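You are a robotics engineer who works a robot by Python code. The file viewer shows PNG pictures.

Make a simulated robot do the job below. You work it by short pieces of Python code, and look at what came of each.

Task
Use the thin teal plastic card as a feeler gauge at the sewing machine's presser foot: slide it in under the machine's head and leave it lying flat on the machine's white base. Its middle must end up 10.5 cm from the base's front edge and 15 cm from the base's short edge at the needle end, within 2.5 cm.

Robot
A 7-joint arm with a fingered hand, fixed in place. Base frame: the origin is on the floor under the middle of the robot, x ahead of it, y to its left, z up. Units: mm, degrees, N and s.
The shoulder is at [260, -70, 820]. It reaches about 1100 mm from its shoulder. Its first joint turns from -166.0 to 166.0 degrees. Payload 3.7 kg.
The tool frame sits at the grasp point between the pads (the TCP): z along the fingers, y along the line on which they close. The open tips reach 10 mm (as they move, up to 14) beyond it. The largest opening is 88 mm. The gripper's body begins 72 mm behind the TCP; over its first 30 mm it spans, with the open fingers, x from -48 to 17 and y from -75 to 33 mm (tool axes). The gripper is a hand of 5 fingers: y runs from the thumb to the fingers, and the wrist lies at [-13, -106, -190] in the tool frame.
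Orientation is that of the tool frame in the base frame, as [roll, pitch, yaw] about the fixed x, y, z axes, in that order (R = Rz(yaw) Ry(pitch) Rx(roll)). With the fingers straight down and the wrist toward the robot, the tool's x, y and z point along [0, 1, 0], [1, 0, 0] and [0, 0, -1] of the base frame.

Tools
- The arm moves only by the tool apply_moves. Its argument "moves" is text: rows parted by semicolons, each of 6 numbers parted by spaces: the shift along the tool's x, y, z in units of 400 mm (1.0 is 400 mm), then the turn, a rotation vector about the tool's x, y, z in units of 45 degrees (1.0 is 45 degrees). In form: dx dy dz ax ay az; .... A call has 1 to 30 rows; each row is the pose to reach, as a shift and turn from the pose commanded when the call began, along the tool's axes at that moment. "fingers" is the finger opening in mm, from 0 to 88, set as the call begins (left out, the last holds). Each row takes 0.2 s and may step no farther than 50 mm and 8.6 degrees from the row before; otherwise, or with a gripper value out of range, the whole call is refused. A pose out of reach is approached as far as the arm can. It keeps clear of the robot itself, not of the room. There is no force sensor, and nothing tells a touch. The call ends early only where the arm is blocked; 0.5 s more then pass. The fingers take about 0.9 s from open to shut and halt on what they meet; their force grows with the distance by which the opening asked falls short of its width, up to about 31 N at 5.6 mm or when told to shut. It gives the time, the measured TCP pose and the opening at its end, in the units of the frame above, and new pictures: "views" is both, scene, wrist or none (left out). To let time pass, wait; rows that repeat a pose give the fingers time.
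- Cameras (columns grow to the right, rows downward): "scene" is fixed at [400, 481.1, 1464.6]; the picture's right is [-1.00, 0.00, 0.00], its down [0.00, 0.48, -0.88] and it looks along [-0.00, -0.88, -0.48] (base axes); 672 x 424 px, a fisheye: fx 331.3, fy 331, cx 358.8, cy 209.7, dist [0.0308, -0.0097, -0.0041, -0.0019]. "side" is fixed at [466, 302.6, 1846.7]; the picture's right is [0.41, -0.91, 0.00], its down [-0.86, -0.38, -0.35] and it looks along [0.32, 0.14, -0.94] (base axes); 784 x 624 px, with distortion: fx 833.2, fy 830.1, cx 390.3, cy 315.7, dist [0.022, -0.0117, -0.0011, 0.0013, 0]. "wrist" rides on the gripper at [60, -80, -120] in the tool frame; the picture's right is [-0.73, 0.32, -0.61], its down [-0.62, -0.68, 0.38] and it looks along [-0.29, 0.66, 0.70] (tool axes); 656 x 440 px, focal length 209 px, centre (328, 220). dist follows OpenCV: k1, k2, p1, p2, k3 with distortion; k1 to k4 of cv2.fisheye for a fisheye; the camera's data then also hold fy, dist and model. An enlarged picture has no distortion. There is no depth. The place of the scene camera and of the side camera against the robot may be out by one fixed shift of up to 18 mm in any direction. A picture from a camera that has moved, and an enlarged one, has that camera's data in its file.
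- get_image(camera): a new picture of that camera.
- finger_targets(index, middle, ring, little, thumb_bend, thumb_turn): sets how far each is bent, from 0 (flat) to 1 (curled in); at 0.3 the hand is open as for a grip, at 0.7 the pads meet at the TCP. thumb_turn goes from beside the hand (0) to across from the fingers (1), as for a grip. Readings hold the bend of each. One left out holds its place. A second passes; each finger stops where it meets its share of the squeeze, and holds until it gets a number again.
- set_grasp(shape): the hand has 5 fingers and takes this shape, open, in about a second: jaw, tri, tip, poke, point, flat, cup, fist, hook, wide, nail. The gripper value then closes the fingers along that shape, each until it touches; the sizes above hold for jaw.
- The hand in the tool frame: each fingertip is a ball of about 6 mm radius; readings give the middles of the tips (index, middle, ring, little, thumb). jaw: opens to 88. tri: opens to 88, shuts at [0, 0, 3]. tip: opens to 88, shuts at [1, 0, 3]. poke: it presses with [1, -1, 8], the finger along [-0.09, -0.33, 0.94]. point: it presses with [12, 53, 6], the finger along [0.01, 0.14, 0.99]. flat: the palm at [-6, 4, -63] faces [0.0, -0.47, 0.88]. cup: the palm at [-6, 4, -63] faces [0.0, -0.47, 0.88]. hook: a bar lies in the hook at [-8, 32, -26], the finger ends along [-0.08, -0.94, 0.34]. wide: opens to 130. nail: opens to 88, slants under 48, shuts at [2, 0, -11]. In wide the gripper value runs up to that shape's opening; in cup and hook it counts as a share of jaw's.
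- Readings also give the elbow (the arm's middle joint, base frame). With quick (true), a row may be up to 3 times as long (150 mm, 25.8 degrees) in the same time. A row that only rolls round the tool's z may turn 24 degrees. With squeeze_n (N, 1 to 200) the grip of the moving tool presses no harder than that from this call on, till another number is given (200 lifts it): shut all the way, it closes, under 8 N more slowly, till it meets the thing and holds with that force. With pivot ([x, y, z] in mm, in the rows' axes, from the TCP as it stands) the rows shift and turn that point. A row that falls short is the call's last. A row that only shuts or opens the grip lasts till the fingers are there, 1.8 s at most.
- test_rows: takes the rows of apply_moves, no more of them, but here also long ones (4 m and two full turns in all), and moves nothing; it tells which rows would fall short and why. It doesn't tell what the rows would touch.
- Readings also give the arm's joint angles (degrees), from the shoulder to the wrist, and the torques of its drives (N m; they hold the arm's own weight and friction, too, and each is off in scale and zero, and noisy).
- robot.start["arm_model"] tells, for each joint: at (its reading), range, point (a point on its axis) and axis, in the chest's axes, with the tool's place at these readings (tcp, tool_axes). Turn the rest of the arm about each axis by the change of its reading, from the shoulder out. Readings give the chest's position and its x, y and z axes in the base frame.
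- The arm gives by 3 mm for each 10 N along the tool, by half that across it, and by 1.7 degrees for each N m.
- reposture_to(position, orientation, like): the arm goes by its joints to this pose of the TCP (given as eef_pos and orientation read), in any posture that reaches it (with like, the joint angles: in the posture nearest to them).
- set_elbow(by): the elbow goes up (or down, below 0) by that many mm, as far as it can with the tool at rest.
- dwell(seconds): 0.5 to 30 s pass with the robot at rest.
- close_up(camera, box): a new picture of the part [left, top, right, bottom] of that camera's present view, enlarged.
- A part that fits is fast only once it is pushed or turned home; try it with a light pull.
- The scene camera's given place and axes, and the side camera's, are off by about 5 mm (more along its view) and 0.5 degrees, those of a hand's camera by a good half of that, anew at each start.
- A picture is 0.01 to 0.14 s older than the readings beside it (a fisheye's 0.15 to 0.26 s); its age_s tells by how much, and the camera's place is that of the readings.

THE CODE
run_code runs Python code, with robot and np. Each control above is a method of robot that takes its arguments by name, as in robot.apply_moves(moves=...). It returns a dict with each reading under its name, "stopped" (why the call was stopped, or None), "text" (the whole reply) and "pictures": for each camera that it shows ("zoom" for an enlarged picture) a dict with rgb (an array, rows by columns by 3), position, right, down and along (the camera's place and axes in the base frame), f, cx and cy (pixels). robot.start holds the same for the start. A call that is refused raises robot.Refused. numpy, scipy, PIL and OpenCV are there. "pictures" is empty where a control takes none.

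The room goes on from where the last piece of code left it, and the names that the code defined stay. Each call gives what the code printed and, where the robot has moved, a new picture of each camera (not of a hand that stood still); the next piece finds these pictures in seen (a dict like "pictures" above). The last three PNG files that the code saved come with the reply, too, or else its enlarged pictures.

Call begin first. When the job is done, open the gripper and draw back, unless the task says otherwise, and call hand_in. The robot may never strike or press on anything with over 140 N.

Request:
begin()

```text
The code runs in /workdir/runs/start0.
t: 0.0
eef_pos: [349.1, 442.8, 1150.0]
orientation: [-179.9, 0.1, 90.0]
finger_gap: 87.5
shape: jaw
bend: [0.3, 0.3, 0.3, 0.3, 0.3, 0.97]
fingertips: [[5.3, 49.1, 1.6], [-9.3, 50.1, 2.8], [-23.4, 49.7, 0.0], [-35.9, 47.9, -15.8], [-0.1, -50.4, 0.9]]
joint angles: [-93.3, 5.9, -1.6, 81.5, -36.9, 93.1, 89.8]
joint torques: [0.83, -23.61, 0.33, -8.98, -0.78, -0.14, 0.19]
elbow: [255.6, 18.9, 1278.5]
chest position: [260.1, 1.6, 819.8]
chest axes: [[1.0, 0.0004, -0.0007], [-0.0004, 1.0, -0.0004], [0.0007, 0.0004, 1.0]]
at 0 s; pictures: scene, wrist, side
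```

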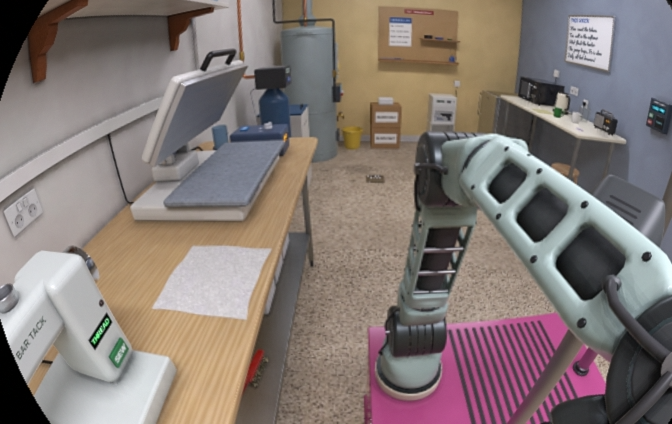

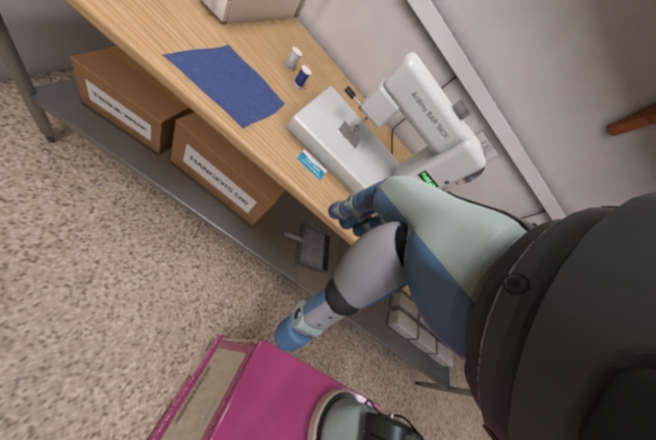

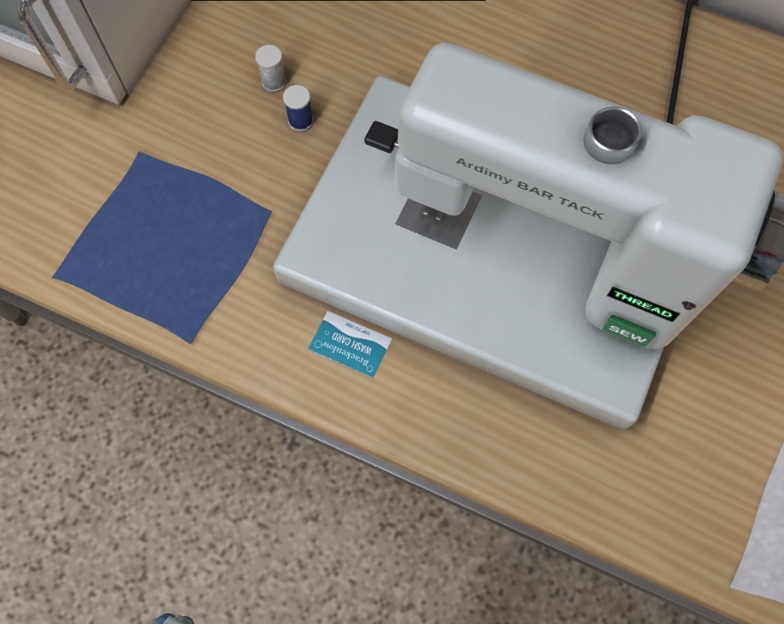

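```python
import pprint
s=robot.start
for k,v in s.items():
    if k not in('pictures','text'): print(k,v)
for c,p in s['pictures'].items():
    print(c,{k:v for k,v in p.items() if k!='rgb'})
r=robot.close_up(camera='side',box=[270,270,430,400])
r=robot.close_up(camera='side',box=[340,100,540,270])
r=robot.close_up(camera='wrist',box=[260,60,440,200])
```

```text
stopped None
t 0.0
eef_pos [349.1, 442.8, 1150.0]
orientation [-179.9, 0.1, 90.0]
finger_gap 87.5
shape jaw
bend [0.3, 0.3, 0.3, 0.3, 0.3, 0.97]
fingertips [[5.3, 49.1, 1.6], [-9.3, 50.1, 2.8], [-23.4, 49.7, 0.0], [-35.9, 47.9, -15.8], [-0.1, -50.4, 0.9]]
joint angles [-93.3, 5.9, -1.6, 81.5, -36.9, 93.1, 89.8]
joint torques [0.83, -23.61, 0.33, -8.98, -0.78, -0.14, 0.19]
elbow [255.6, 18.9, 1278.5]
chest position [260.1, 1.6, 819.8]
chest axes [[1.0, 0.0004, -0.0007], [-0.0004, 1.0, -0.0004], [0.0007, 0.0004, 1.0]]
arm_model {'at': [-93.32, 5.9, -1.58, 81.5, -36.88, 93.12, 89.82], 'range': [[-164.0, 164.0], [-84.0, 118.0], [-147.0, 147.0], [2.0, 147.0], [-164.0, 164.0], [-115.0, 115.0], [-172.0, 172.0]], 'point': [[-0.5, -70.3, -159.5], [-0.6, -70.3, 0.5], [-1.5, -56.0, 139.7], [-4.9, 19.0, 460.2], [-9.1, 149.2, 508.0], [-17.7, 430.0, 520.9], [24.5, 430.1, 465.0]], 'axis': [[0.0007, 0.0004, -1.0], [-0.9983, -0.0579, -0.0007], [-0.0066, 0.1023, 0.9947], [-0.9995, -0.0305, -0.0035], [-0.0307, 0.9985, 0.0457], [-0.7983, 0.0031, -0.6023], [0.6023, 0.0006, -0.7983]], 'slides': [False, False, False, False, False, False, False], 'tcp': [88.3, 442.8, 331.1], 'tool_axes': [[-0.0004, 1.0, 0.0005], [1.0, 0.0004, 0.0006], [0.0006, 0.0005, -1.0]]}
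scene {'position': array([ 400. ,  481.1, 1464.6]), 'right': array([-1.e+00,  8.e-04,  0.e+00]), 'down': array([ 4.000e-04,  4.834e-01, -8.754e-01]), 'along': array([-7.000e-04, -8.754e-01, -4.834e-01]), 'f': 331.3, 'cx': 358.8, 'cy': 209.7, 'fy': 331.0, 'dist': array([ 0.0308, -0.0097, -0.0041, -0.0019]), 'model': 'fisheye', 'age_s': 0.196}
wrist {'position': array([ 270.6,  503.6, 1270.3]), 'right': array([ 0.3232, -0.7249,  0.6083]), 'down': array([-0.6803, -0.6248, -0.3831]), 'along': array([ 0.6579, -0.29  , -0.695 ]), 'f': 208.8, 'cx': 328.0, 'cy': 220.0, 'age_s': 0.044}
side {'position': array([ 466. ,  302.6, 1846.7]), 'right': array([ 0.4089, -0.9126,  0.    ]), 'down': array([-0.8556, -0.3834, -0.3478]), 'along': array([ 0.3174,  0.1422, -0.9376]), 'f': 833.2, 'cx': 390.3, 'cy': 315.7, 'fy': 830.1, 'dist': array([ 0.022 , -0.0117, -0.0011,  0.0013,  0.    ]), 'model': 'radial', 'age_s': 0.117}
at 0 s; pictures: 002_zoom.png, 003_zoom.png, 004_zoom.png
```

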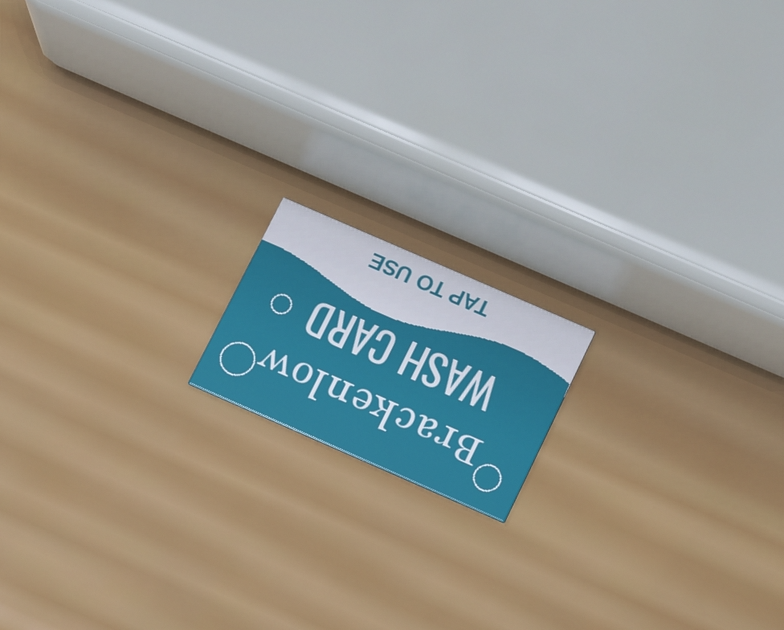

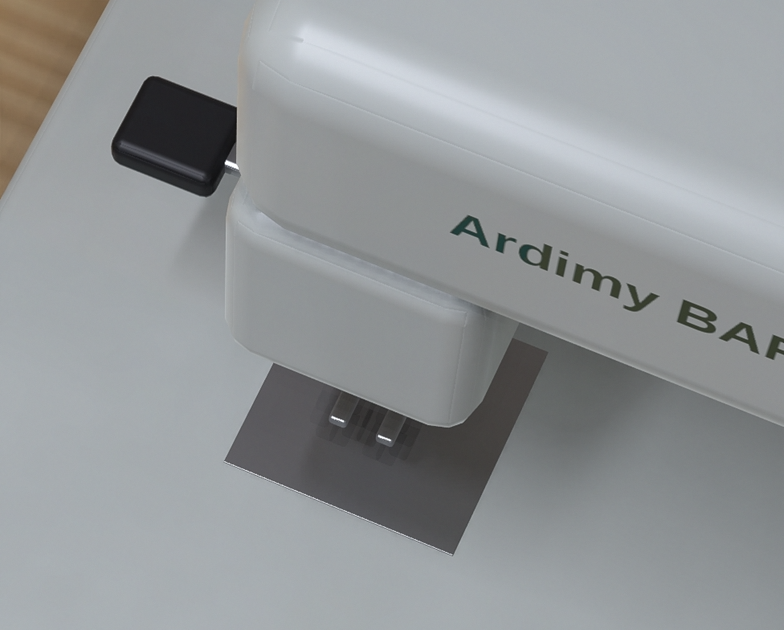

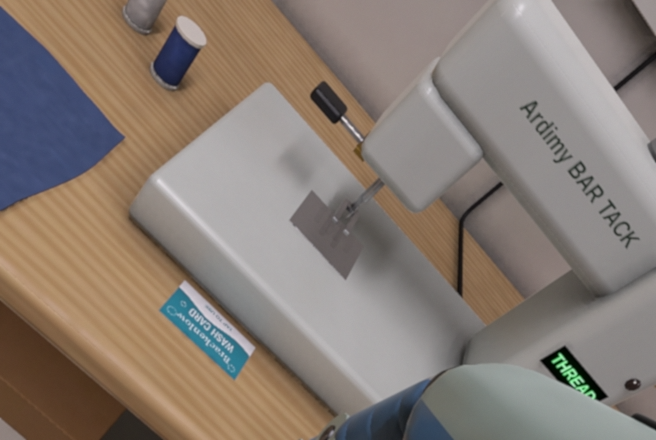

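```python
import cv2, numpy as np
from PIL import Image, ImageDraw
from scipy.spatial.transform import Rotation as Rot
np.set_printoptions(precision=1,suppress=True)
def ray(p,u,v):
    f=p['f']; fy=p.get('fy',f)
    K=np.array([[f,0,p['cx']],[0,fy,p['cy']],[0,0,1.]])
    pt=np.array([[[u,v]]],float)
    m=p.get('model')
    if m=='fisheye': x,y=cv2.fisheye.undistortPoints(pt,K,np.array(p['dist'],float))[0,0]
    elif m=='radial': x,y=cv2.undistortPoints(pt,K,np.array(p['dist'],float))[0,0]
    else: x,y=(u-p['cx'])/f,(v-p['cy'])/fy
    d=x*np.array(p['right'])+y*np.array(p['down'])+np.array(p['along'])
    return np.array(p['position'],float),d/np.linalg.norm(d)
def proj(p,X):
    X=np.atleast_2d(np.array(X,float))-np.array(p['position'])
    c=np.stack([X@np.array(p['right']),X@np.array(p['down']),X@np.array(p['along'])],1)
    f=p['f']; fy=p.get('fy',f)
    K=np.array([[f,0,p['cx']],[0,fy,p['cy']],[0,0,1.]])
    m=p.get('model')
    if m=='fisheye': return cv2.fisheye.projectPoints(c[:,None,:],np.zeros(3),np.zeros(3),K,np.array(p['dist'],float))[0][:,0]
    if m=='radial': return cv2.projectPoints(c,np.zeros(3),np.zeros(3),K,np.array(p['dist'],float))[0][:,0]
    return np.stack([c[:,0]/c[:,2]*f+p['cx'],c[:,1]/c[:,2]*fy+p['cy']],1)
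def onz(p,u,v,z):
    o,d=ray(p,u,v); return o+d*(z-o[2])/d[2]
def tri(*obs):
    A=np.zeros((3,3));b=np.zeros(3);R=[]
    for p,u,v in obs:
        o,d=ray(p,u,v);M=np.eye(3)-np.outer(d,d);A+=M;b+=M@o;R.append((M,o))
    X=np.linalg.solve(A,b)
    return X,np.array([np.linalg.norm(M@(X-o)) for M,o in R])
def zoom(cam,box):
    return robot.close_up(camera=cam,box=box)['pictures']['zoom']
z1=zoom('side',[270,270,430,400]); z2=zoom('side',[340,100,540,270]); z3=zoom('wrist',[260,60,440,200])
S0=s['pictures']['side'];W0=s['pictures']['wrist']
for a,b in [((284,197),(184,280)),((595,331),(255,348)),((505,522),(235,379)),((189,383),(160,310))]:
    print('card',*tri((z1,*a),(z3,*b)))
for a,b in [((224,461),(290,219)),((453,555),(346,279)),((548,352),(366,252))]:
    print('plate',*tri((z2,*a),(z3,*b)))
print(tri((S0,380,76),(z3,269,82)))
print(tri((S0,276,264),(z3,153,178)))
print(tri((S0,271,212),(z3,125,139)))
print({k:v for k,v in z1.items() if k!='rgb'})
```

```text
card [756.6 511.  910.6] [4.9 4.9]
card [755.3 426.2 911.6] [4.8 4.8]
card [701.7 426.6 913.5] [4.1 4.1]
card [702.4 510.2 913. ] [5.4 5.4]
plate [871.2 474.6 961.5] [4.8 4.8]
plate [870.9 396.2 960.7] [4. 4.]
plate [949.6 392.6 959. ] [7.7 7.7]
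(array([1059. ,  578.9,  956.2]), array([4.2, 4.2]))
(array([772.6, 581.5, 951. ]), array([5.7, 5.7]))
(array([847.4, 631.2, 911.5]), array([6.4, 6.4]))
{'position': array([ 466. ,  302.6, 1846.7]), 'right': array([ 0.4, -0.9,  0. ]), 'down': array([-0.9, -0.4, -0.3]), 'along': array([ 0.3,  0.1, -0.9]), 'f': 4020.9, 'cx': 586.6, 'cy': 221.2, 'age_s': 0.117}
at 0 s; pictures: 005_zoom.png, 006_zoom.png, 007_zoom.png
```

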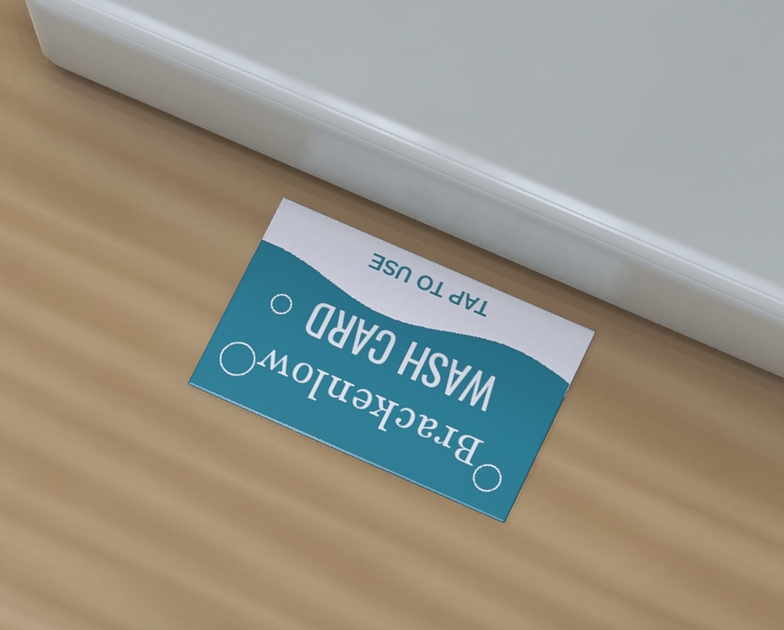

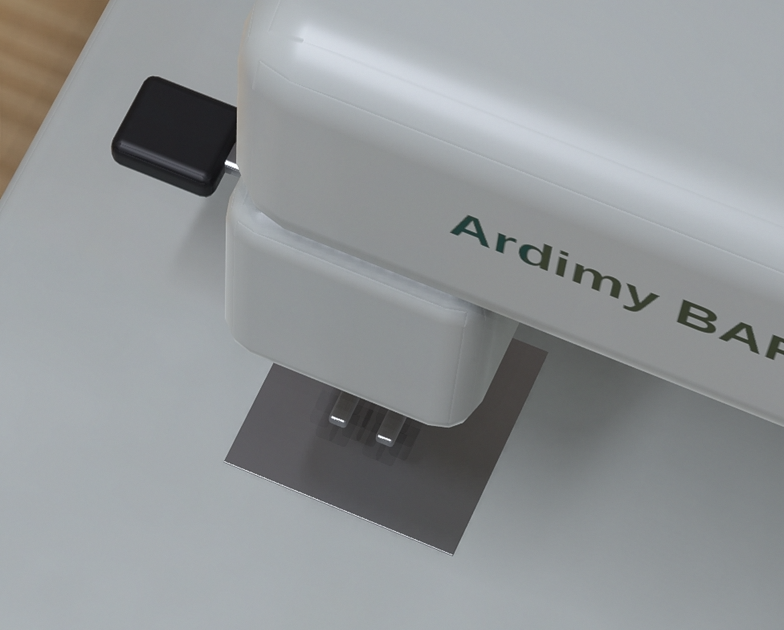

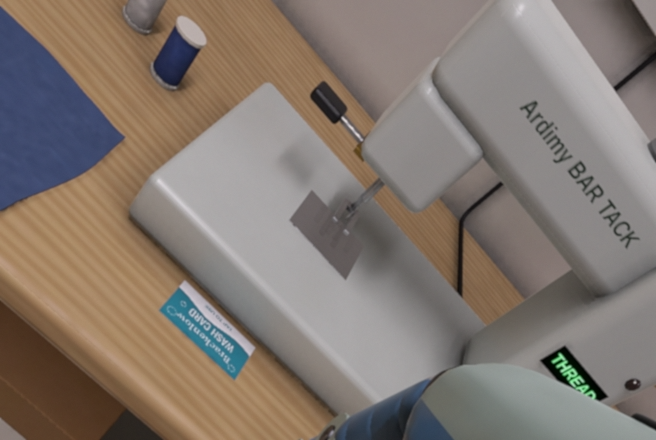

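```python
def Rof(o): return Rot.from_euler('xyz',o,degrees=True).as_matrix()
CMD={'p':np.array(s['eef_pos'],float),'R':Rof([180,0,90])}
LAST={'r':s}
def mkrows(wps,step=25,astep=6):
    p0,R0=CMD['p'],CMD['R']; rows=[]; pp,Rp=p0,R0; poses=[]
    for p,R in wps:
        p=np.array(p,float); R=Rp if R is None else R
        rv=Rot.from_matrix(Rp.T@R).as_rotvec()
        n=max(1,int(np.ceil(np.linalg.norm(p-pp)/step-1e-6)),int(np.ceil(np.degrees(np.linalg.norm(rv))/astep-1e-6)))
        for i in range(1,n+1):
            poses.append((pp+(p-pp)*i/n,Rp@Rot.from_rotvec(rv*i/n).as_matrix()))
        pp,Rp=p,R
    return poses
def fmt(poses):
    p0,R0=CMD['p'],CMD['R']
    return '; '.join(' '.join('%.5f'%x for x in np.r_[R0.T@(p-p0)/400,np.degrees(Rot.from_matrix(R0.T@R).as_rotvec())/45]) for p,R in poses)
def rep(r):
    LAST['r']=r
    e=np.degrees(np.linalg.norm(Rot.from_matrix(CMD['R'].T@Rof(r['orientation'])).as_rotvec()))
    print('t',r['t'],'pos',r['eef_pos'],'err',np.array(r['eef_pos'])-CMD['p'],'aerr %.1f'%e,'gap',r['finger_gap'],'q',r['joint angles'],'stop',r['stopped'])
def go(wps,step=25,astep=6,quiet=False,**kw):
    poses=mkrows(wps,step,astep)
    while poses:
        ch,poses=poses[:30],poses[30:]
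        r=robot.apply_moves(moves=fmt(ch),**kw)
        CMD['p'],CMD['R']=ch[-1]
        if r['stopped']:
            print(r['text']); rep(r); raise RuntimeError('stopped')
    LAST['r']=r
    if not quiet: rep(r)
    return r
def test(wps,step=100,astep=20):
    print(robot.test_rows(moves=fmt(mkrows(wps,step,astep)))['text'])
Rdown=Rof([180,0,90])
test([([580,450,1060],Rdown)])
r=go([([580,450,1060],Rdown)],views='wrist')
W1=r['pictures']['wrist']
print(r['text'])
```

```text
every row is in reach
fingertips at the last pose, as now bent (base frame): [[629.0, 456.0, 1058.0], [630.0, 442.0, 1057.0], [630.0, 428.0, 1060.0], [628.0, 415.0, 1076.0], [530.0, 450.0, 1059.0]]
t 3.1 pos [580.6, 451.1, 1061.3] err [0.6 1.1 1.3] aerr 0.2 gap 87.5 q [-74.9, 11.8, -9.4, 86.5, -34.0, 68.9, 74.8] stop None
t: 3.1
eef_pos: [580.6, 451.1, 1061.3]
orientation: [-179.8, 0.1, 90.1]
finger_gap: 87.5
shape: jaw
bend: [0.3, 0.3, 0.3, 0.3, 0.3, 0.97]
fingertips: [[5.3, 49.1, 1.6], [-9.3, 50.1, 2.8], [-23.4, 49.7, 0.0], [-35.9, 47.9, -15.8], [-0.1, -50.4, 0.9]]
joint angles: [-74.9, 11.8, -9.4, 86.5, -34.0, 68.9, 74.8]
joint torques: [1.04, -28.15, 0.2, -9.28, -0.7, -0.38, 0.18]
elbow: [302.4, 58.7, 1266.1]
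joints allow a turn about the tool's z of: [70.0, -190.0]
chest position: [260.2, 1.6, 819.7]
chest axes: [[1.0, 0.0, -0.0009], [0.0, 1.0, -0.0005], [0.0009, 0.0005, 1.0]]
at 3 s; pictures: scene, wrist, side
```

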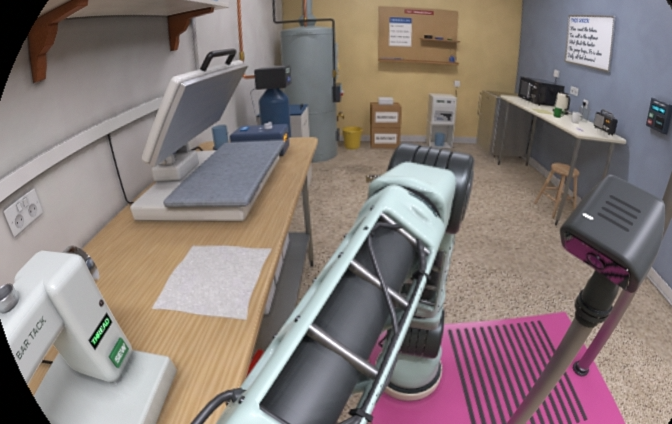

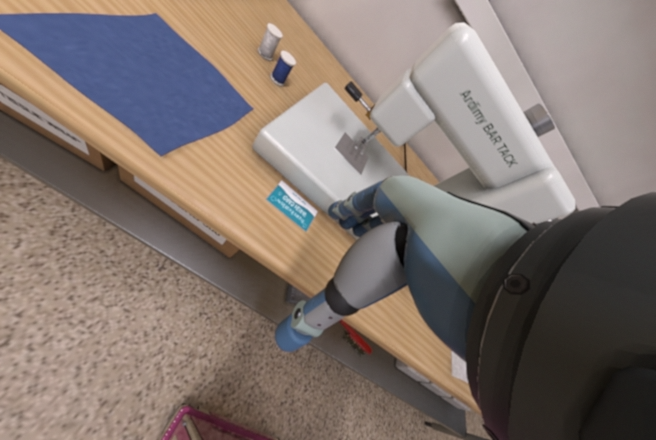

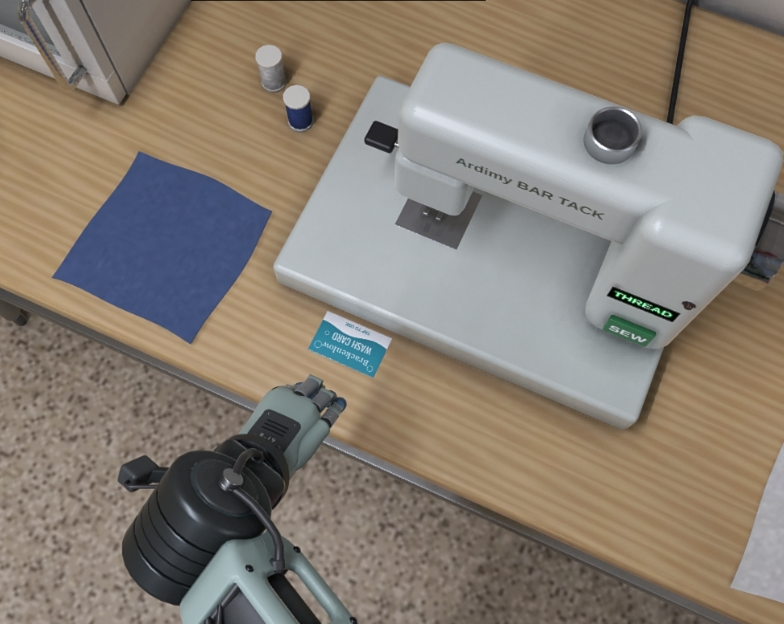

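```python
a1=zoom('wrist',[235,160,355,240]); a2=zoom('wrist',[310,100,420,180]); a3=zoom('wrist',[120,120,320,300])
```

```text
at 3 s; pictures: 011_zoom.png, 012_zoom.png, 013_zoom.png
```

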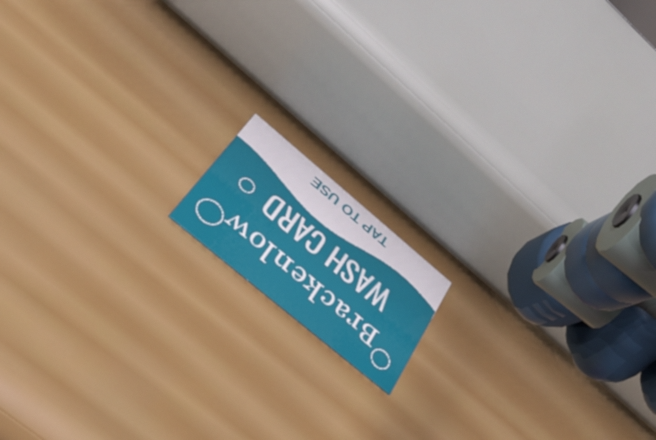

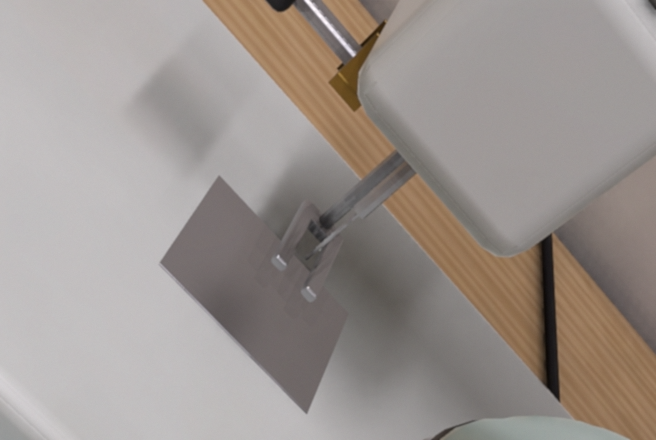

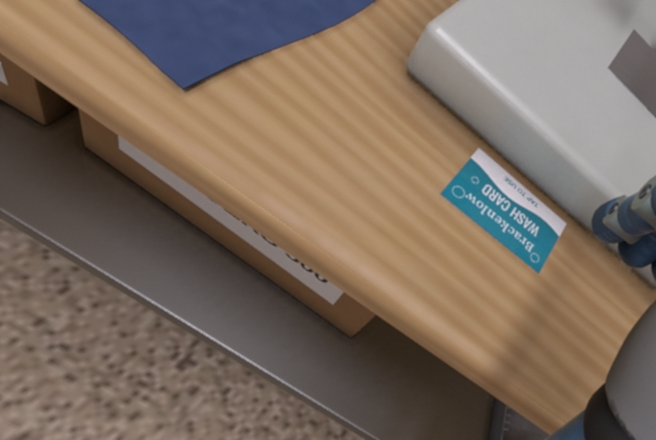

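```python
from scipy.ndimage import map_coordinates, gaussian_filter
def zoom_at(cam,P,full,margin=1.3,minw=0):
    uv=proj(full,P); c=(uv.min(0)+uv.max(0))/2; H,Wd=full['rgb'].shape[:2]
    w=max((uv.max(0)-uv.min(0))[0]*margin,(uv.max(0)-uv.min(0))[1]*margin*Wd/H,minw,Wd/6); h=w*H/Wd
    b=[max(0,c[0]-w/2),max(0,c[1]-h/2),min(Wd,c[0]+w/2),min(H,c[1]+h/2)]
    return zoom(cam,[int(round(x)) for x in b])
def refine_quad(p,uv,rng=6,chan='wood'):
    im=p['rgb'].astype(float)
    g=(im[...,0]-im[...,2])/(im.sum(2)+1) if chan=='wood' else im.mean(2)
    g=gaussian_filter(g,0.7); uv=np.array(uv,float); L=[]
    for i in range(4):
        a,b=uv[i],uv[(i+1)%4]; d=(b-a)/np.linalg.norm(b-a); n=np.array([-d[1],d[0]]); pts=[]
        for t in np.linspace(.08,.92,40):
            ss=np.arange(-rng,rng+.01,.25); q=a+(b-a)*t+ss[:,None]*n
            v=map_coordinates(g,[q[:,1],q[:,0]],order=3,mode='nearest',prefilter=False); gr=np.abs(np.gradient(v)); k=gr.argmax()
            w=np.clip(gr-gr[k]*.6,0,None); pts.append((q*w[:,None]).sum(0)/w.sum())
        vx,vy,x0,y0=cv2.fitLine(np.array(pts,np.float32),cv2.DIST_HUBER,0.5,.01,.01).ravel()
        L.append(np.cross([x0,y0,1],[x0+vx*100,y0+vy*100,1]))
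    out=[np.cross(L[i-1],L[i]) for i in range(4)]
    return np.array([o[:2]/o[2] for o in out])
CARD0=np.array([[756.6,511,911],[755.3,426.2,911],[701.7,426.6,911],[702.4,510.2,911]])
OBS=[]
def addobs(p,uv,r,name='card'):
    OBS.append(dict(p=p,uv=uv,name=name,pos=np.array(r['eef_pos']),R=Rof(r['orientation'])))
u=refine_quad(a1,[(256,113),(452,282),(389,395),(169,216)]);print(u);addobs(a1,u,r)
u=refine_quad(z3,[(184,280),(255,348),(235,379),(160,310)],4);print(u);addobs(z3,u,s)
uS=refine_quad(z1,[(284,197),(595,331),(505,522),(189,383)]);print(uS)
r=go([([660,420,1010],Rdown)],views='wrist'); W2=r['pictures']['wrist']
b1=zoom_at('wrist',CARD0,W2,1.5)
b2=zoom_at('wrist',[[871,475,960],[871,396,960],[950,475,960],[900,435,1020]],W2,1.3)
print(proj(b1,CARD0)); r2=r
```

```text
[[255.5 112.2]
 [451.6 281.7]
 [388.6 394.3]
 [168.4 216.1]]
[[185.1 279.2]
 [255.5 346.5]
 [233.8 379.2]
 [159.  309.8]]
[[283.3 196.4]
 [595.6 330.9]
 [503.6 522.5]
 [187.9 382.2]]
t 4.3 pos [660.7, 419.0, 1009.3] err [ 0.7 -1.  -0.7] aerr 0.2 gap 87.5 q [-70.3, 13.8, -14.9, 91.1, -31.9, 57.8, 69.5] stop None
[[281.3  73.2]
 [486.6 245.6]
 [411.6 366.4]
 [167.9 183.9]]
at 4 s; pictures: scene, wrist, side, 015_zoom.png, 016_zoom.png
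```

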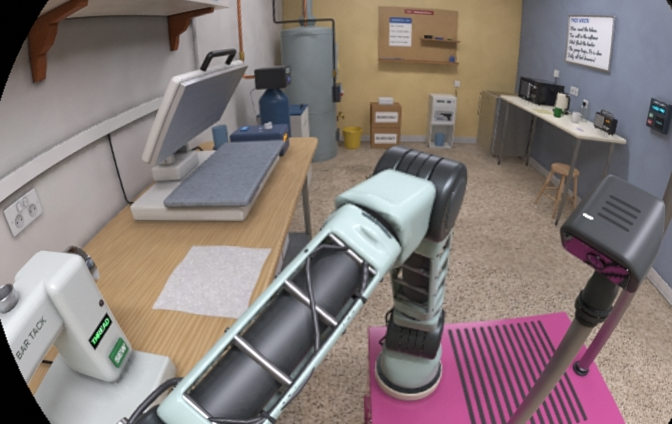

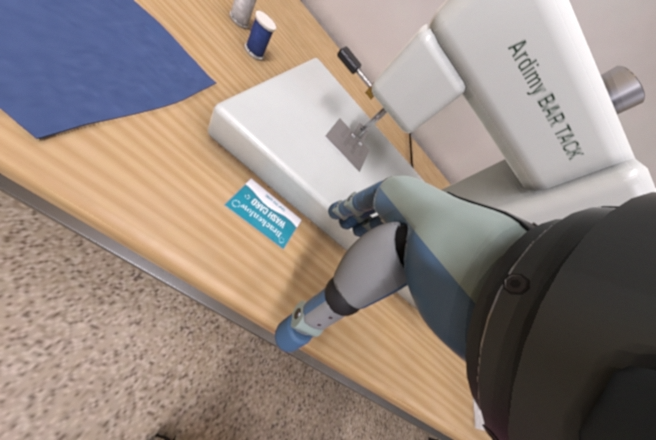

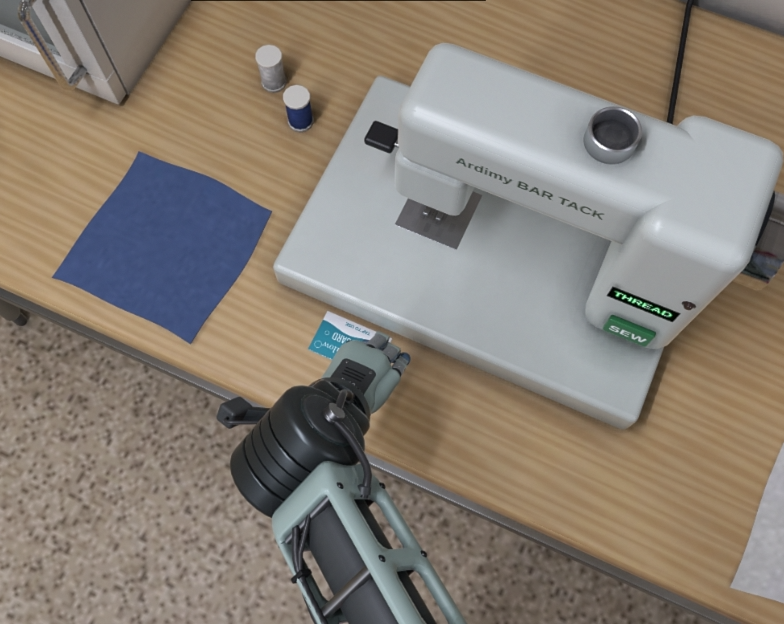

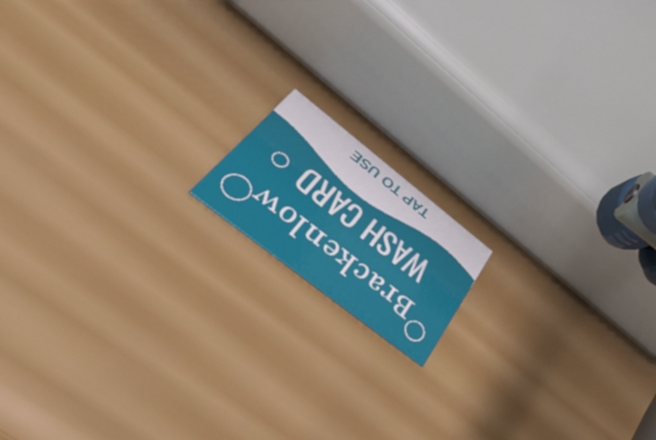

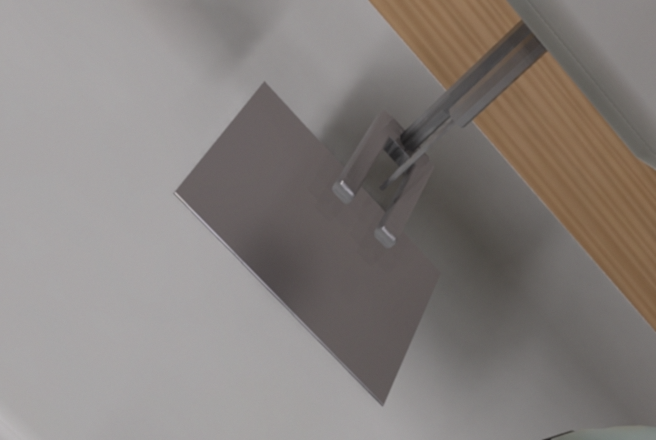

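```python
u=refine_quad(b1,[(295,88),(493,252),(423,367),(189,192)]);addobs(b1,u,r2)
Ctmp=np.array([tri(*[(o['p'],*o['uv'][i]) for o in OBS])[0] for i in range(4)]);print(Ctmp)
def RZ(a): return Rot.from_euler('z',a,degrees=True).as_matrix()
def RY(a): return Rot.from_euler('y',a,degrees=True).as_matrix()
def RX(a): return Rot.from_euler('x',a,degrees=True).as_matrix()
Ra=RZ(50)@Rdown
test([([700,470,1020],Ra)])
r3=go([([700,470,1020],Ra)],views='wrist'); W3=r3['pictures']['wrist']
c1=zoom_at('wrist',Ctmp,W3,1.5);print(proj(c1,Ctmp))
c2=zoom_at('wrist',[[871,475,960],[871,396,960],[950,475,960],[900,435,1020]],W3,1.3)
```

```text
[[758.4 506.3 908.2]
 [757.8 422.8 908.6]
 [706.8 422.6 905.9]
 [707.2 506.2 905.8]]
every row is in reach
fingertips at the last pose, as now bent (base frame): [[728.0, 511.0, 1018.0], [739.0, 503.0, 1017.0], [750.0, 494.0, 1020.0], [758.0, 484.0, 1036.0], [668.0, 432.0, 1019.0]]
t 6.5 pos [700.8, 470.3, 1021.3] err [0.8 0.3 1.3] aerr 0.2 gap 87.5 q [-47.4, 16.9, 3.2, 84.8, -1.6, 41.0, 1.0] stop None
[[375.5  75.1]
 [419.8 320.4]
 [271.8 368. ]
 [238.   86.2]]
at 7 s; pictures: scene, wrist, side, 020_zoom.png, 021_zoom.png
```

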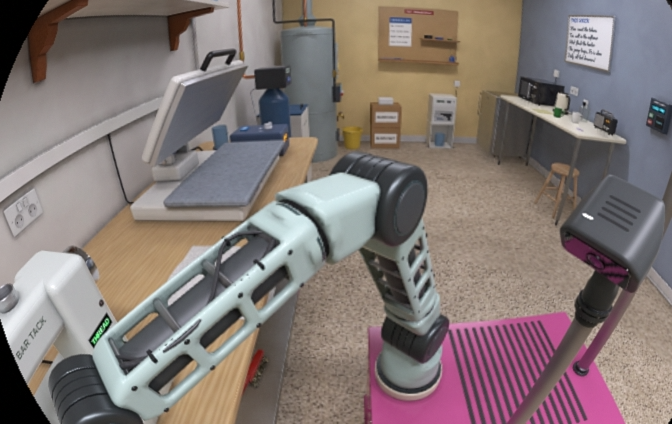

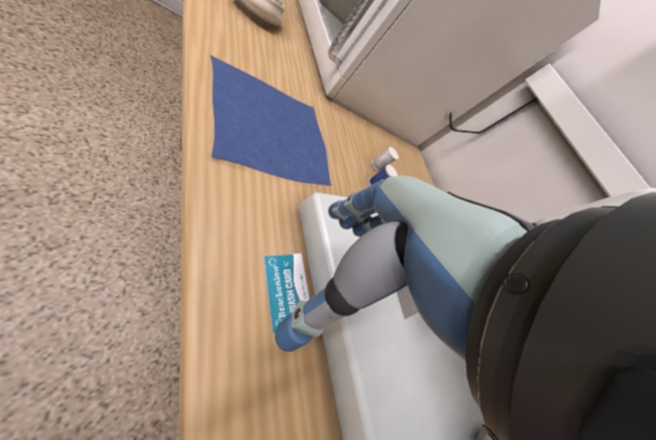

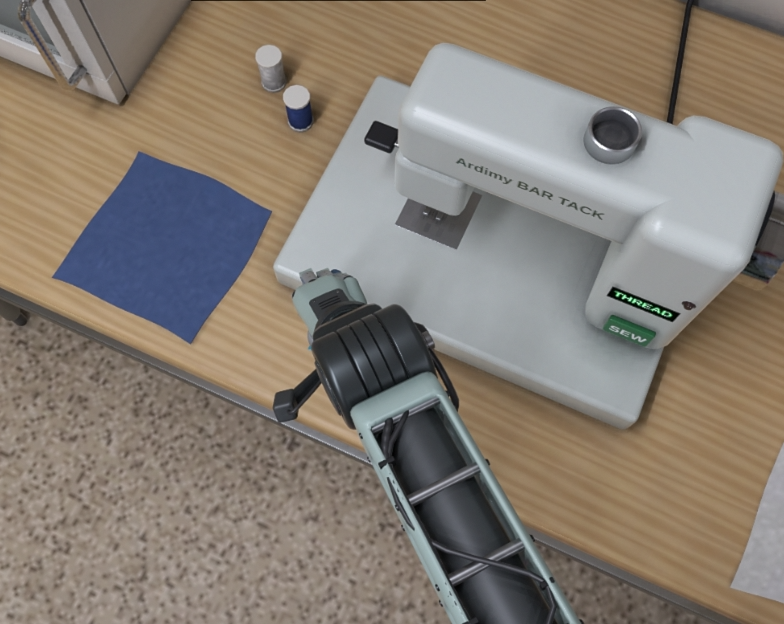

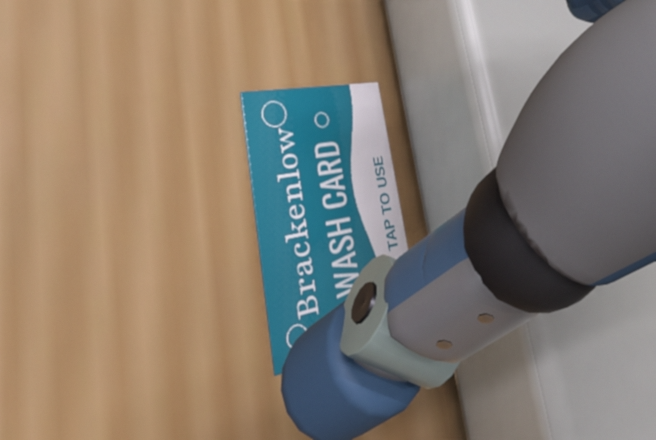

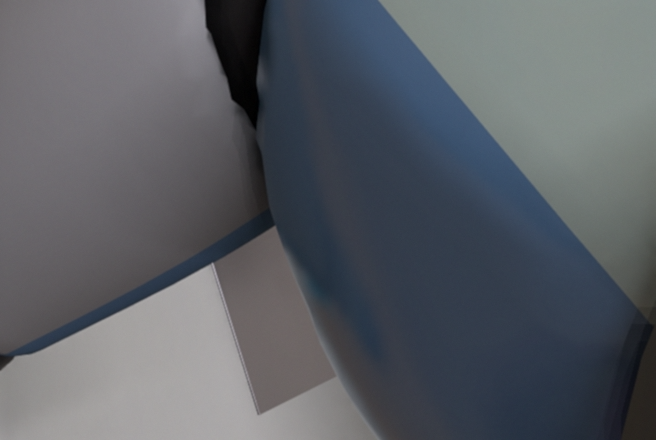

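```python
r4=go([([710,390,1020],Ra)],views='wrist'); W4=r4['pictures']['wrist']
d1=zoom_at('wrist',Ctmp,W4,1.5);print(proj(d1,Ctmp))
Rb=RZ(-40)@Rdown
test([([690,450,1020],Rb)])
r5=go([([690,450,1020],Rb)],views='wrist'); W5=r5['pictures']['wrist']
e1=zoom_at('wrist',Ctmp,W5,1.5);print(proj(e1,Ctmp))
e2=zoom_at('wrist',[[871,475,960],[871,396,960],[950,475,960],[900,435,1020]],W5,1.3)
```

```text
t 7.7 pos [709.7, 388.3, 1017.8] err [-0.3 -1.7 -2.2] aerr 0.3 gap 87.5 q [-39.9, 10.4, 4.2, 93.9, 4.8, 38.6, -8.8] stop None
[[388.4  90.9]
 [434.  350.6]
 [253.2 367.4]
 [220.5  74.9]]
every row is in reach
fingertips at the last pose, as now bent (base frame): [[731.0, 423.0, 1018.0], [723.0, 411.0, 1017.0], [714.0, 401.0, 1020.0], [704.0, 392.0, 1036.0], [652.0, 483.0, 1019.0]]
t 11.2 pos [689.2, 450.4, 1019.5] err [-0.8  0.4 -0.5] aerr 0.1 gap 87.5 q [-70.2, 28.5, -17.5, 68.3, -28.5, 87.7, 96.4] stop None
[[108.7  83.8]
 [517.3  94. ]
 [545.2 314.1]
 [115.2 361.3]]
at 11 s; pictures: scene, wrist, side, 024_zoom.png, 027_zoom.png, 028_zoom.png
```

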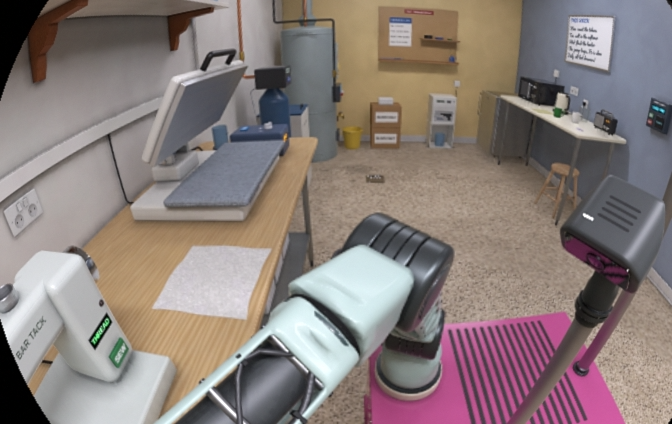

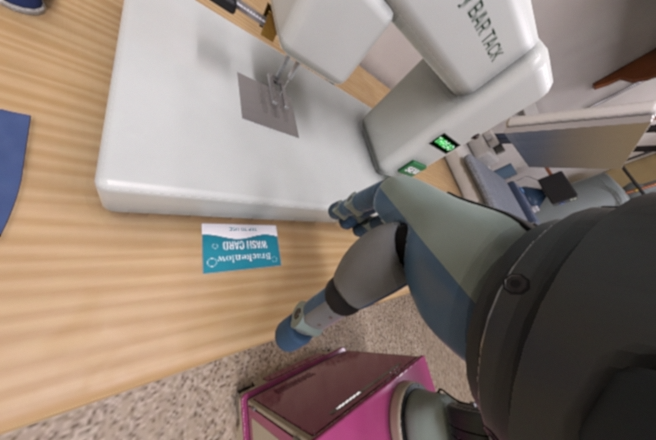

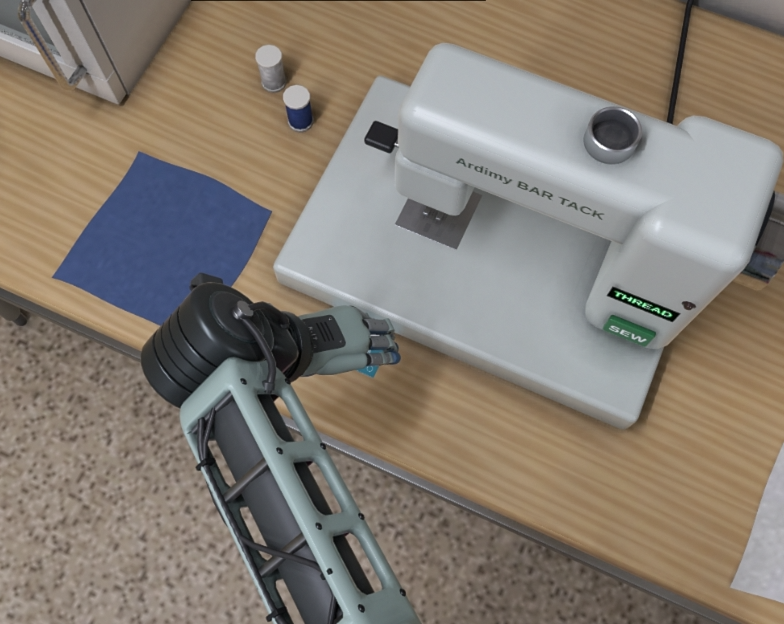

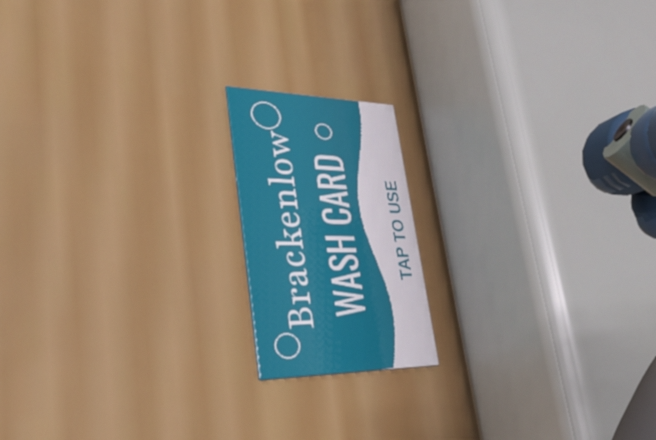

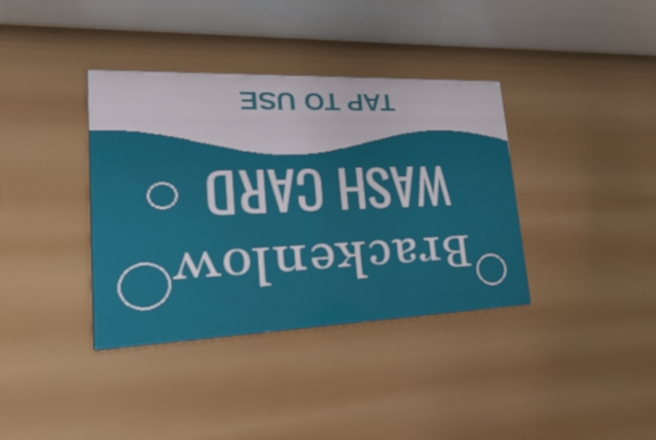

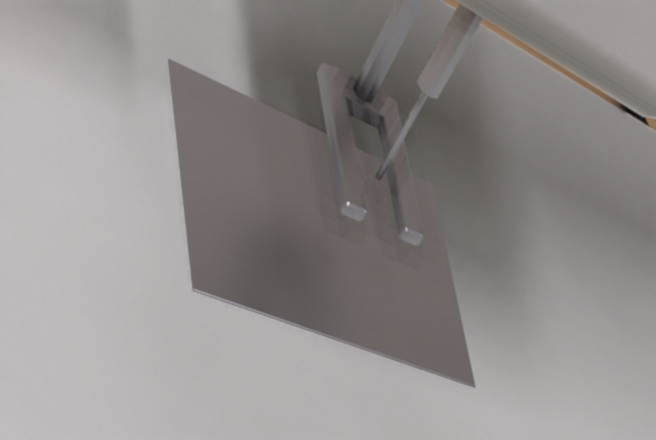

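```python
from scipy.optimize import least_squares
u=refine_quad(d1,[(393,104),(439,365),(259,380),(225,86)]);addobs(d1,u,r4)
u=refine_quad(e1,[(88,70),(500,81),(531,304),(94,350)]);addobs(e1,u,r5)
def corrW(p,R,x):
    q=dict(p); dR=R@Rot.from_rotvec(np.radians(x[3:6])).as_matrix()@R.T
    q['position']=np.array(p['position'])+R@x[:3]
    for k in('right','down','along'): q[k]=dR@np.array(p[k])
    return q
def corrS(p,x): return corrW(p,np.eye(3),x)
def rect(c,a,L=85.6,Wd=54):
    return np.array(c)+np.array([[Wd/2,L/2,0],[Wd/2,-L/2,0],[-Wd/2,-L/2,0],[-Wd/2,L/2,0]])@RZ(a).T
Rr=lambda r:Rof(r['orientation'])
r1R=OBS[0]['R']
PTS={ # name: list of (pic,R or None,u,v)
'pl_fl':[(z2,None,224,461),(a2,r1R,160,263),(b2,Rr(r2),174,192),(e2,Rr(r5),192,289)],
'pl_fr':[(z2,None,453,555),(a2,r1R,307,413),(b2,Rr(r2),384,405),(e2,Rr(r5),475,386),(c2,Rr(r3),258,414)],
'pl_bl':[(a2,r1R,219,176),(b2,Rr(r2),265,81),(e2,Rr(r5),168,59)],
'toeL':[(z2,None,338,420),(a2,r1R,279,261),(b2,Rr(r2),343,191),(e2,Rr(r5),353,211)],
'toeR':[(z2,None,384,440),(a2,r1R,309,295),(b2,Rr(r2),385,237),(e2,Rr(r5),411,236)],
'needle':[(b2,Rr(r2),384,187),(e2,Rr(r5),378,177)],
}
names=list(PTS)
def cp(p,R,x): return corrS(p,x[6:12]) if R is None else corrW(p,R,x[:6])
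def res(x):
    out=[]; C=rect(x[12:15],x[15],x[16],x[17])
    def add(p,X,uv,sg):
        d=np.linalg.norm(np.atleast_2d(X)-p['position'],axis=1)[:,None]
        out.extend(((proj(p,X)-uv)*d/p['f']/sg).ravel())
    for o in OBS: add(corrW(o['p'],o['R'],x[:6]),C,o['uv'],0.5)
    add(corrS(z1,x[6:12]),C,uS,0.5)
    for i,n in enumerate(names):
        for p,R,u,v in PTS[n]: add(cp(p,R,x),x[18+3*i:21+3*i],np.array([u,v]),0.7)
    out.extend(x[:3]/3);out.extend(x[3:6]/.3);out.extend(x[6:9]/12);out.extend(x[9:12]/.5)
    return np.array(out)
x0=np.r_[np.zeros(12),730,465,908,0,85.6,54,np.tile([900,435,960],len(names))]
sol=least_squares(res,x0); X=sol.x
np.set_printoptions(precision=2)
print('wrist',X[:6],'side',X[6:12],'card',X[12:18]); print('rms',np.sqrt((sol.fun**2).mean()))
sd=np.sqrt(np.diag(np.linalg.inv(sol.jac.T@sol.jac)));print(sd[:18])
for i,n in enumerate(names):print(n,X[18+3*i:21+3*i])
```

```text
wrist [-0.56  3.46 -0.28  0.55  0.05 -0.1 ] side [ 4.02 -7.52 -2.32 -0.23 -0.06  0.02] card [738.61 464.12 898.53  -0.1   85.62  54.09]
rms 0.6425601309418227
[0.56 0.36 2.92 0.07 0.13 0.07 6.59 6.46 5.26 0.36 0.39 0.22 0.23 0.25
 3.18 0.16 0.34 0.28]
pl_fl [883.38 470.56 946.99]
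pl_fr [882.8  390.34 947.41]
pl_bl [967.47 469.78 944.37]
toeL [898.95 438.6  973.39]
toeR [898.51 422.34 973.38]
needle [915.93 428.99 973.43]
at 11 s; pictures: none, as the robot has not moved
```

```python
CW=lambda p,r: corrW(p,Rr(r),X[:6])
CS=lambda p: corrS(p,X[6:12])
ZT=898.0; ZB=946.5
def ortho(p,z,x0,x1,y0,y1,sc=2.0,grid=20,name=None):
    # picture: up = +x, left = +y
    xs=np.arange(x1,x0,-1/sc); ys=np.arange(y1,y0,-1/sc)
    G=np.stack(np.meshgrid(xs,ys,indexing='ij'),-1).reshape(-1,2)
    P=np.c_[G,np.full(len(G),z)]
    uv=np.concatenate([proj(p,P[i:i+200000]) for i in range(0,len(P),200000)]).reshape(len(xs),len(ys),2).astype(np.float32)
    im=cv2.remap(np.ascontiguousarray(p['rgb']),uv[...,0],uv[...,1],cv2.INTER_CUBIC)
    I=Image.fromarray(im); d=ImageDraw.Draw(I,'RGBA')
    for x in np.arange(np.ceil(x0/grid)*grid,x1,grid):
        d.line([(0,(x1-x)*sc),(I.width,(x1-x)*sc)],fill=(255,0,0,60)); d.text((2,(x1-x)*sc),'%d'%x,fill=(255,0,0,255))
    for y in np.arange(np.ceil(y0/grid)*grid,y1,grid):
        d.line([((y1-y)*sc,0),((y1-y)*sc,I.height)],fill=(255,0,0,60)); d.text(((y1-y)*sc+1,2),'%d'%y,fill=(255,0,0,255))
    if name: I.save(name)
    return I
zs=zoom('side',[240,150,560,470])
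ortho(CS(zs),ZT,590,830,300,640,2.5,name='o1.png')
ortho(CS(zs),ZB,740,1000,300,640,2.5,name='o2.png')
ortho(CW(W5,r5),ZT,590,830,300,640,2.5,name='o3.png')
```

```text
at 11 s; pictures: o1.png, o2.png, o3.png
```

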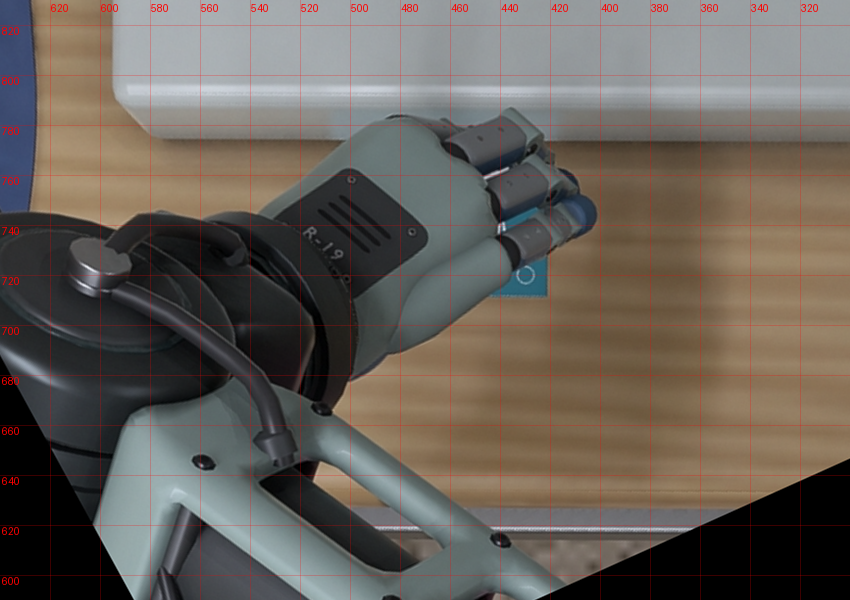

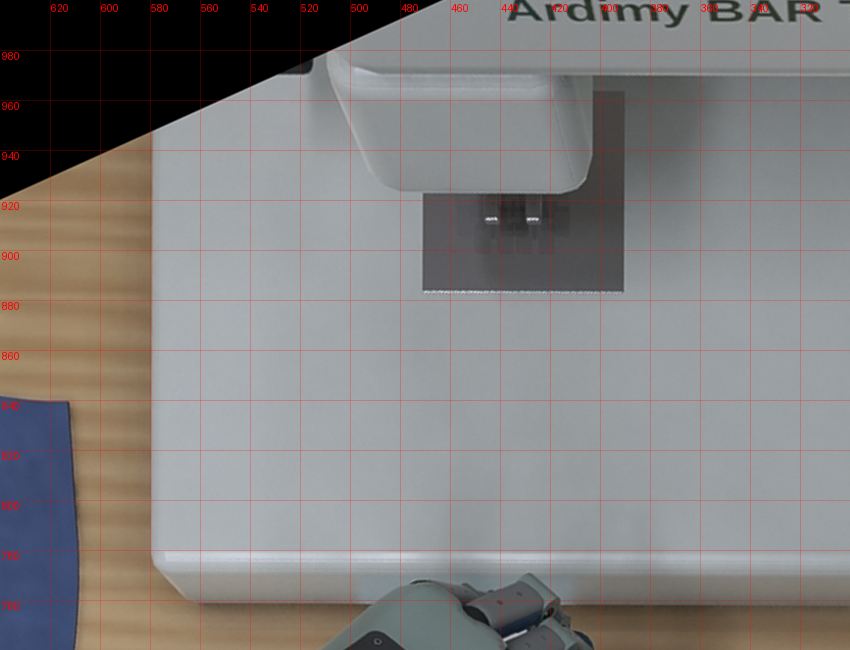

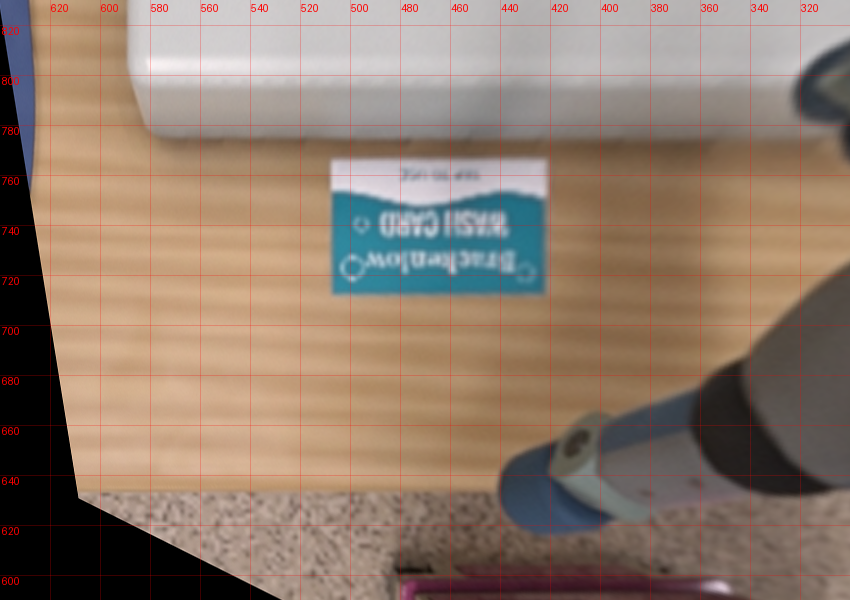

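```python
def tips(r): 
    return np.array(r['eef_pos'])+np.array(r['fingertips'])@Rr(r).T
r=go([([724,464,1000],Rdown)],fingers=10)
print(r['fingertips'],r['bend'])
r=go([([724,464,935],Rdown)],step=15)
r=robot.dwell(seconds=1);rep(r);print(tips(r),r['joint torques'])
f1=zoom('wrist',[220,200,400,340])
```

```text
t 13.2 pos [723.8, 463.7, 1000.4] err [-0.2 -0.3  0.4] aerr 0.1 gap 9.2 q [-62.4, 22.9, -9.7, 79.0, -30.0, 58.9, 65.6] stop None
[[4.8, 10.7, 4.3], [-9.1, 11.1, 3.2], [-22.8, 10.1, -0.3], [-35.7, 13.3, -10.1], [0.0, -11.9, 2.8]] [0.65, 0.66, 0.65, 0.65, 0.66, 1.0]
t 14.6 pos [724.5, 464.7, 933.5] err [ 0.5  0.7 -1.5] aerr 0.1 gap 9.1 q [-63.1, 24.5, -10.6, 85.9, -32.4, 51.6, 70.8] stop None
t 15.6 pos [724.5, 464.7, 933.8] err [ 0.5  0.7 -1.2] aerr 0.1 gap 9.1 q [-63.1, 24.5, -10.6, 85.9, -32.4, 51.6, 70.8] stop None
[[735.2  469.48 929.48]
 [735.58 455.58 930.58]
 [734.56 441.88 934.08]
 [737.76 428.98 943.88]
 [712.6  464.72 931.02]] [0.81, -36.75, -0.2, -9.38, -0.46, -0.42, 0.1]
at 16 s; pictures: scene, wrist, side, 034_zoom.png
```

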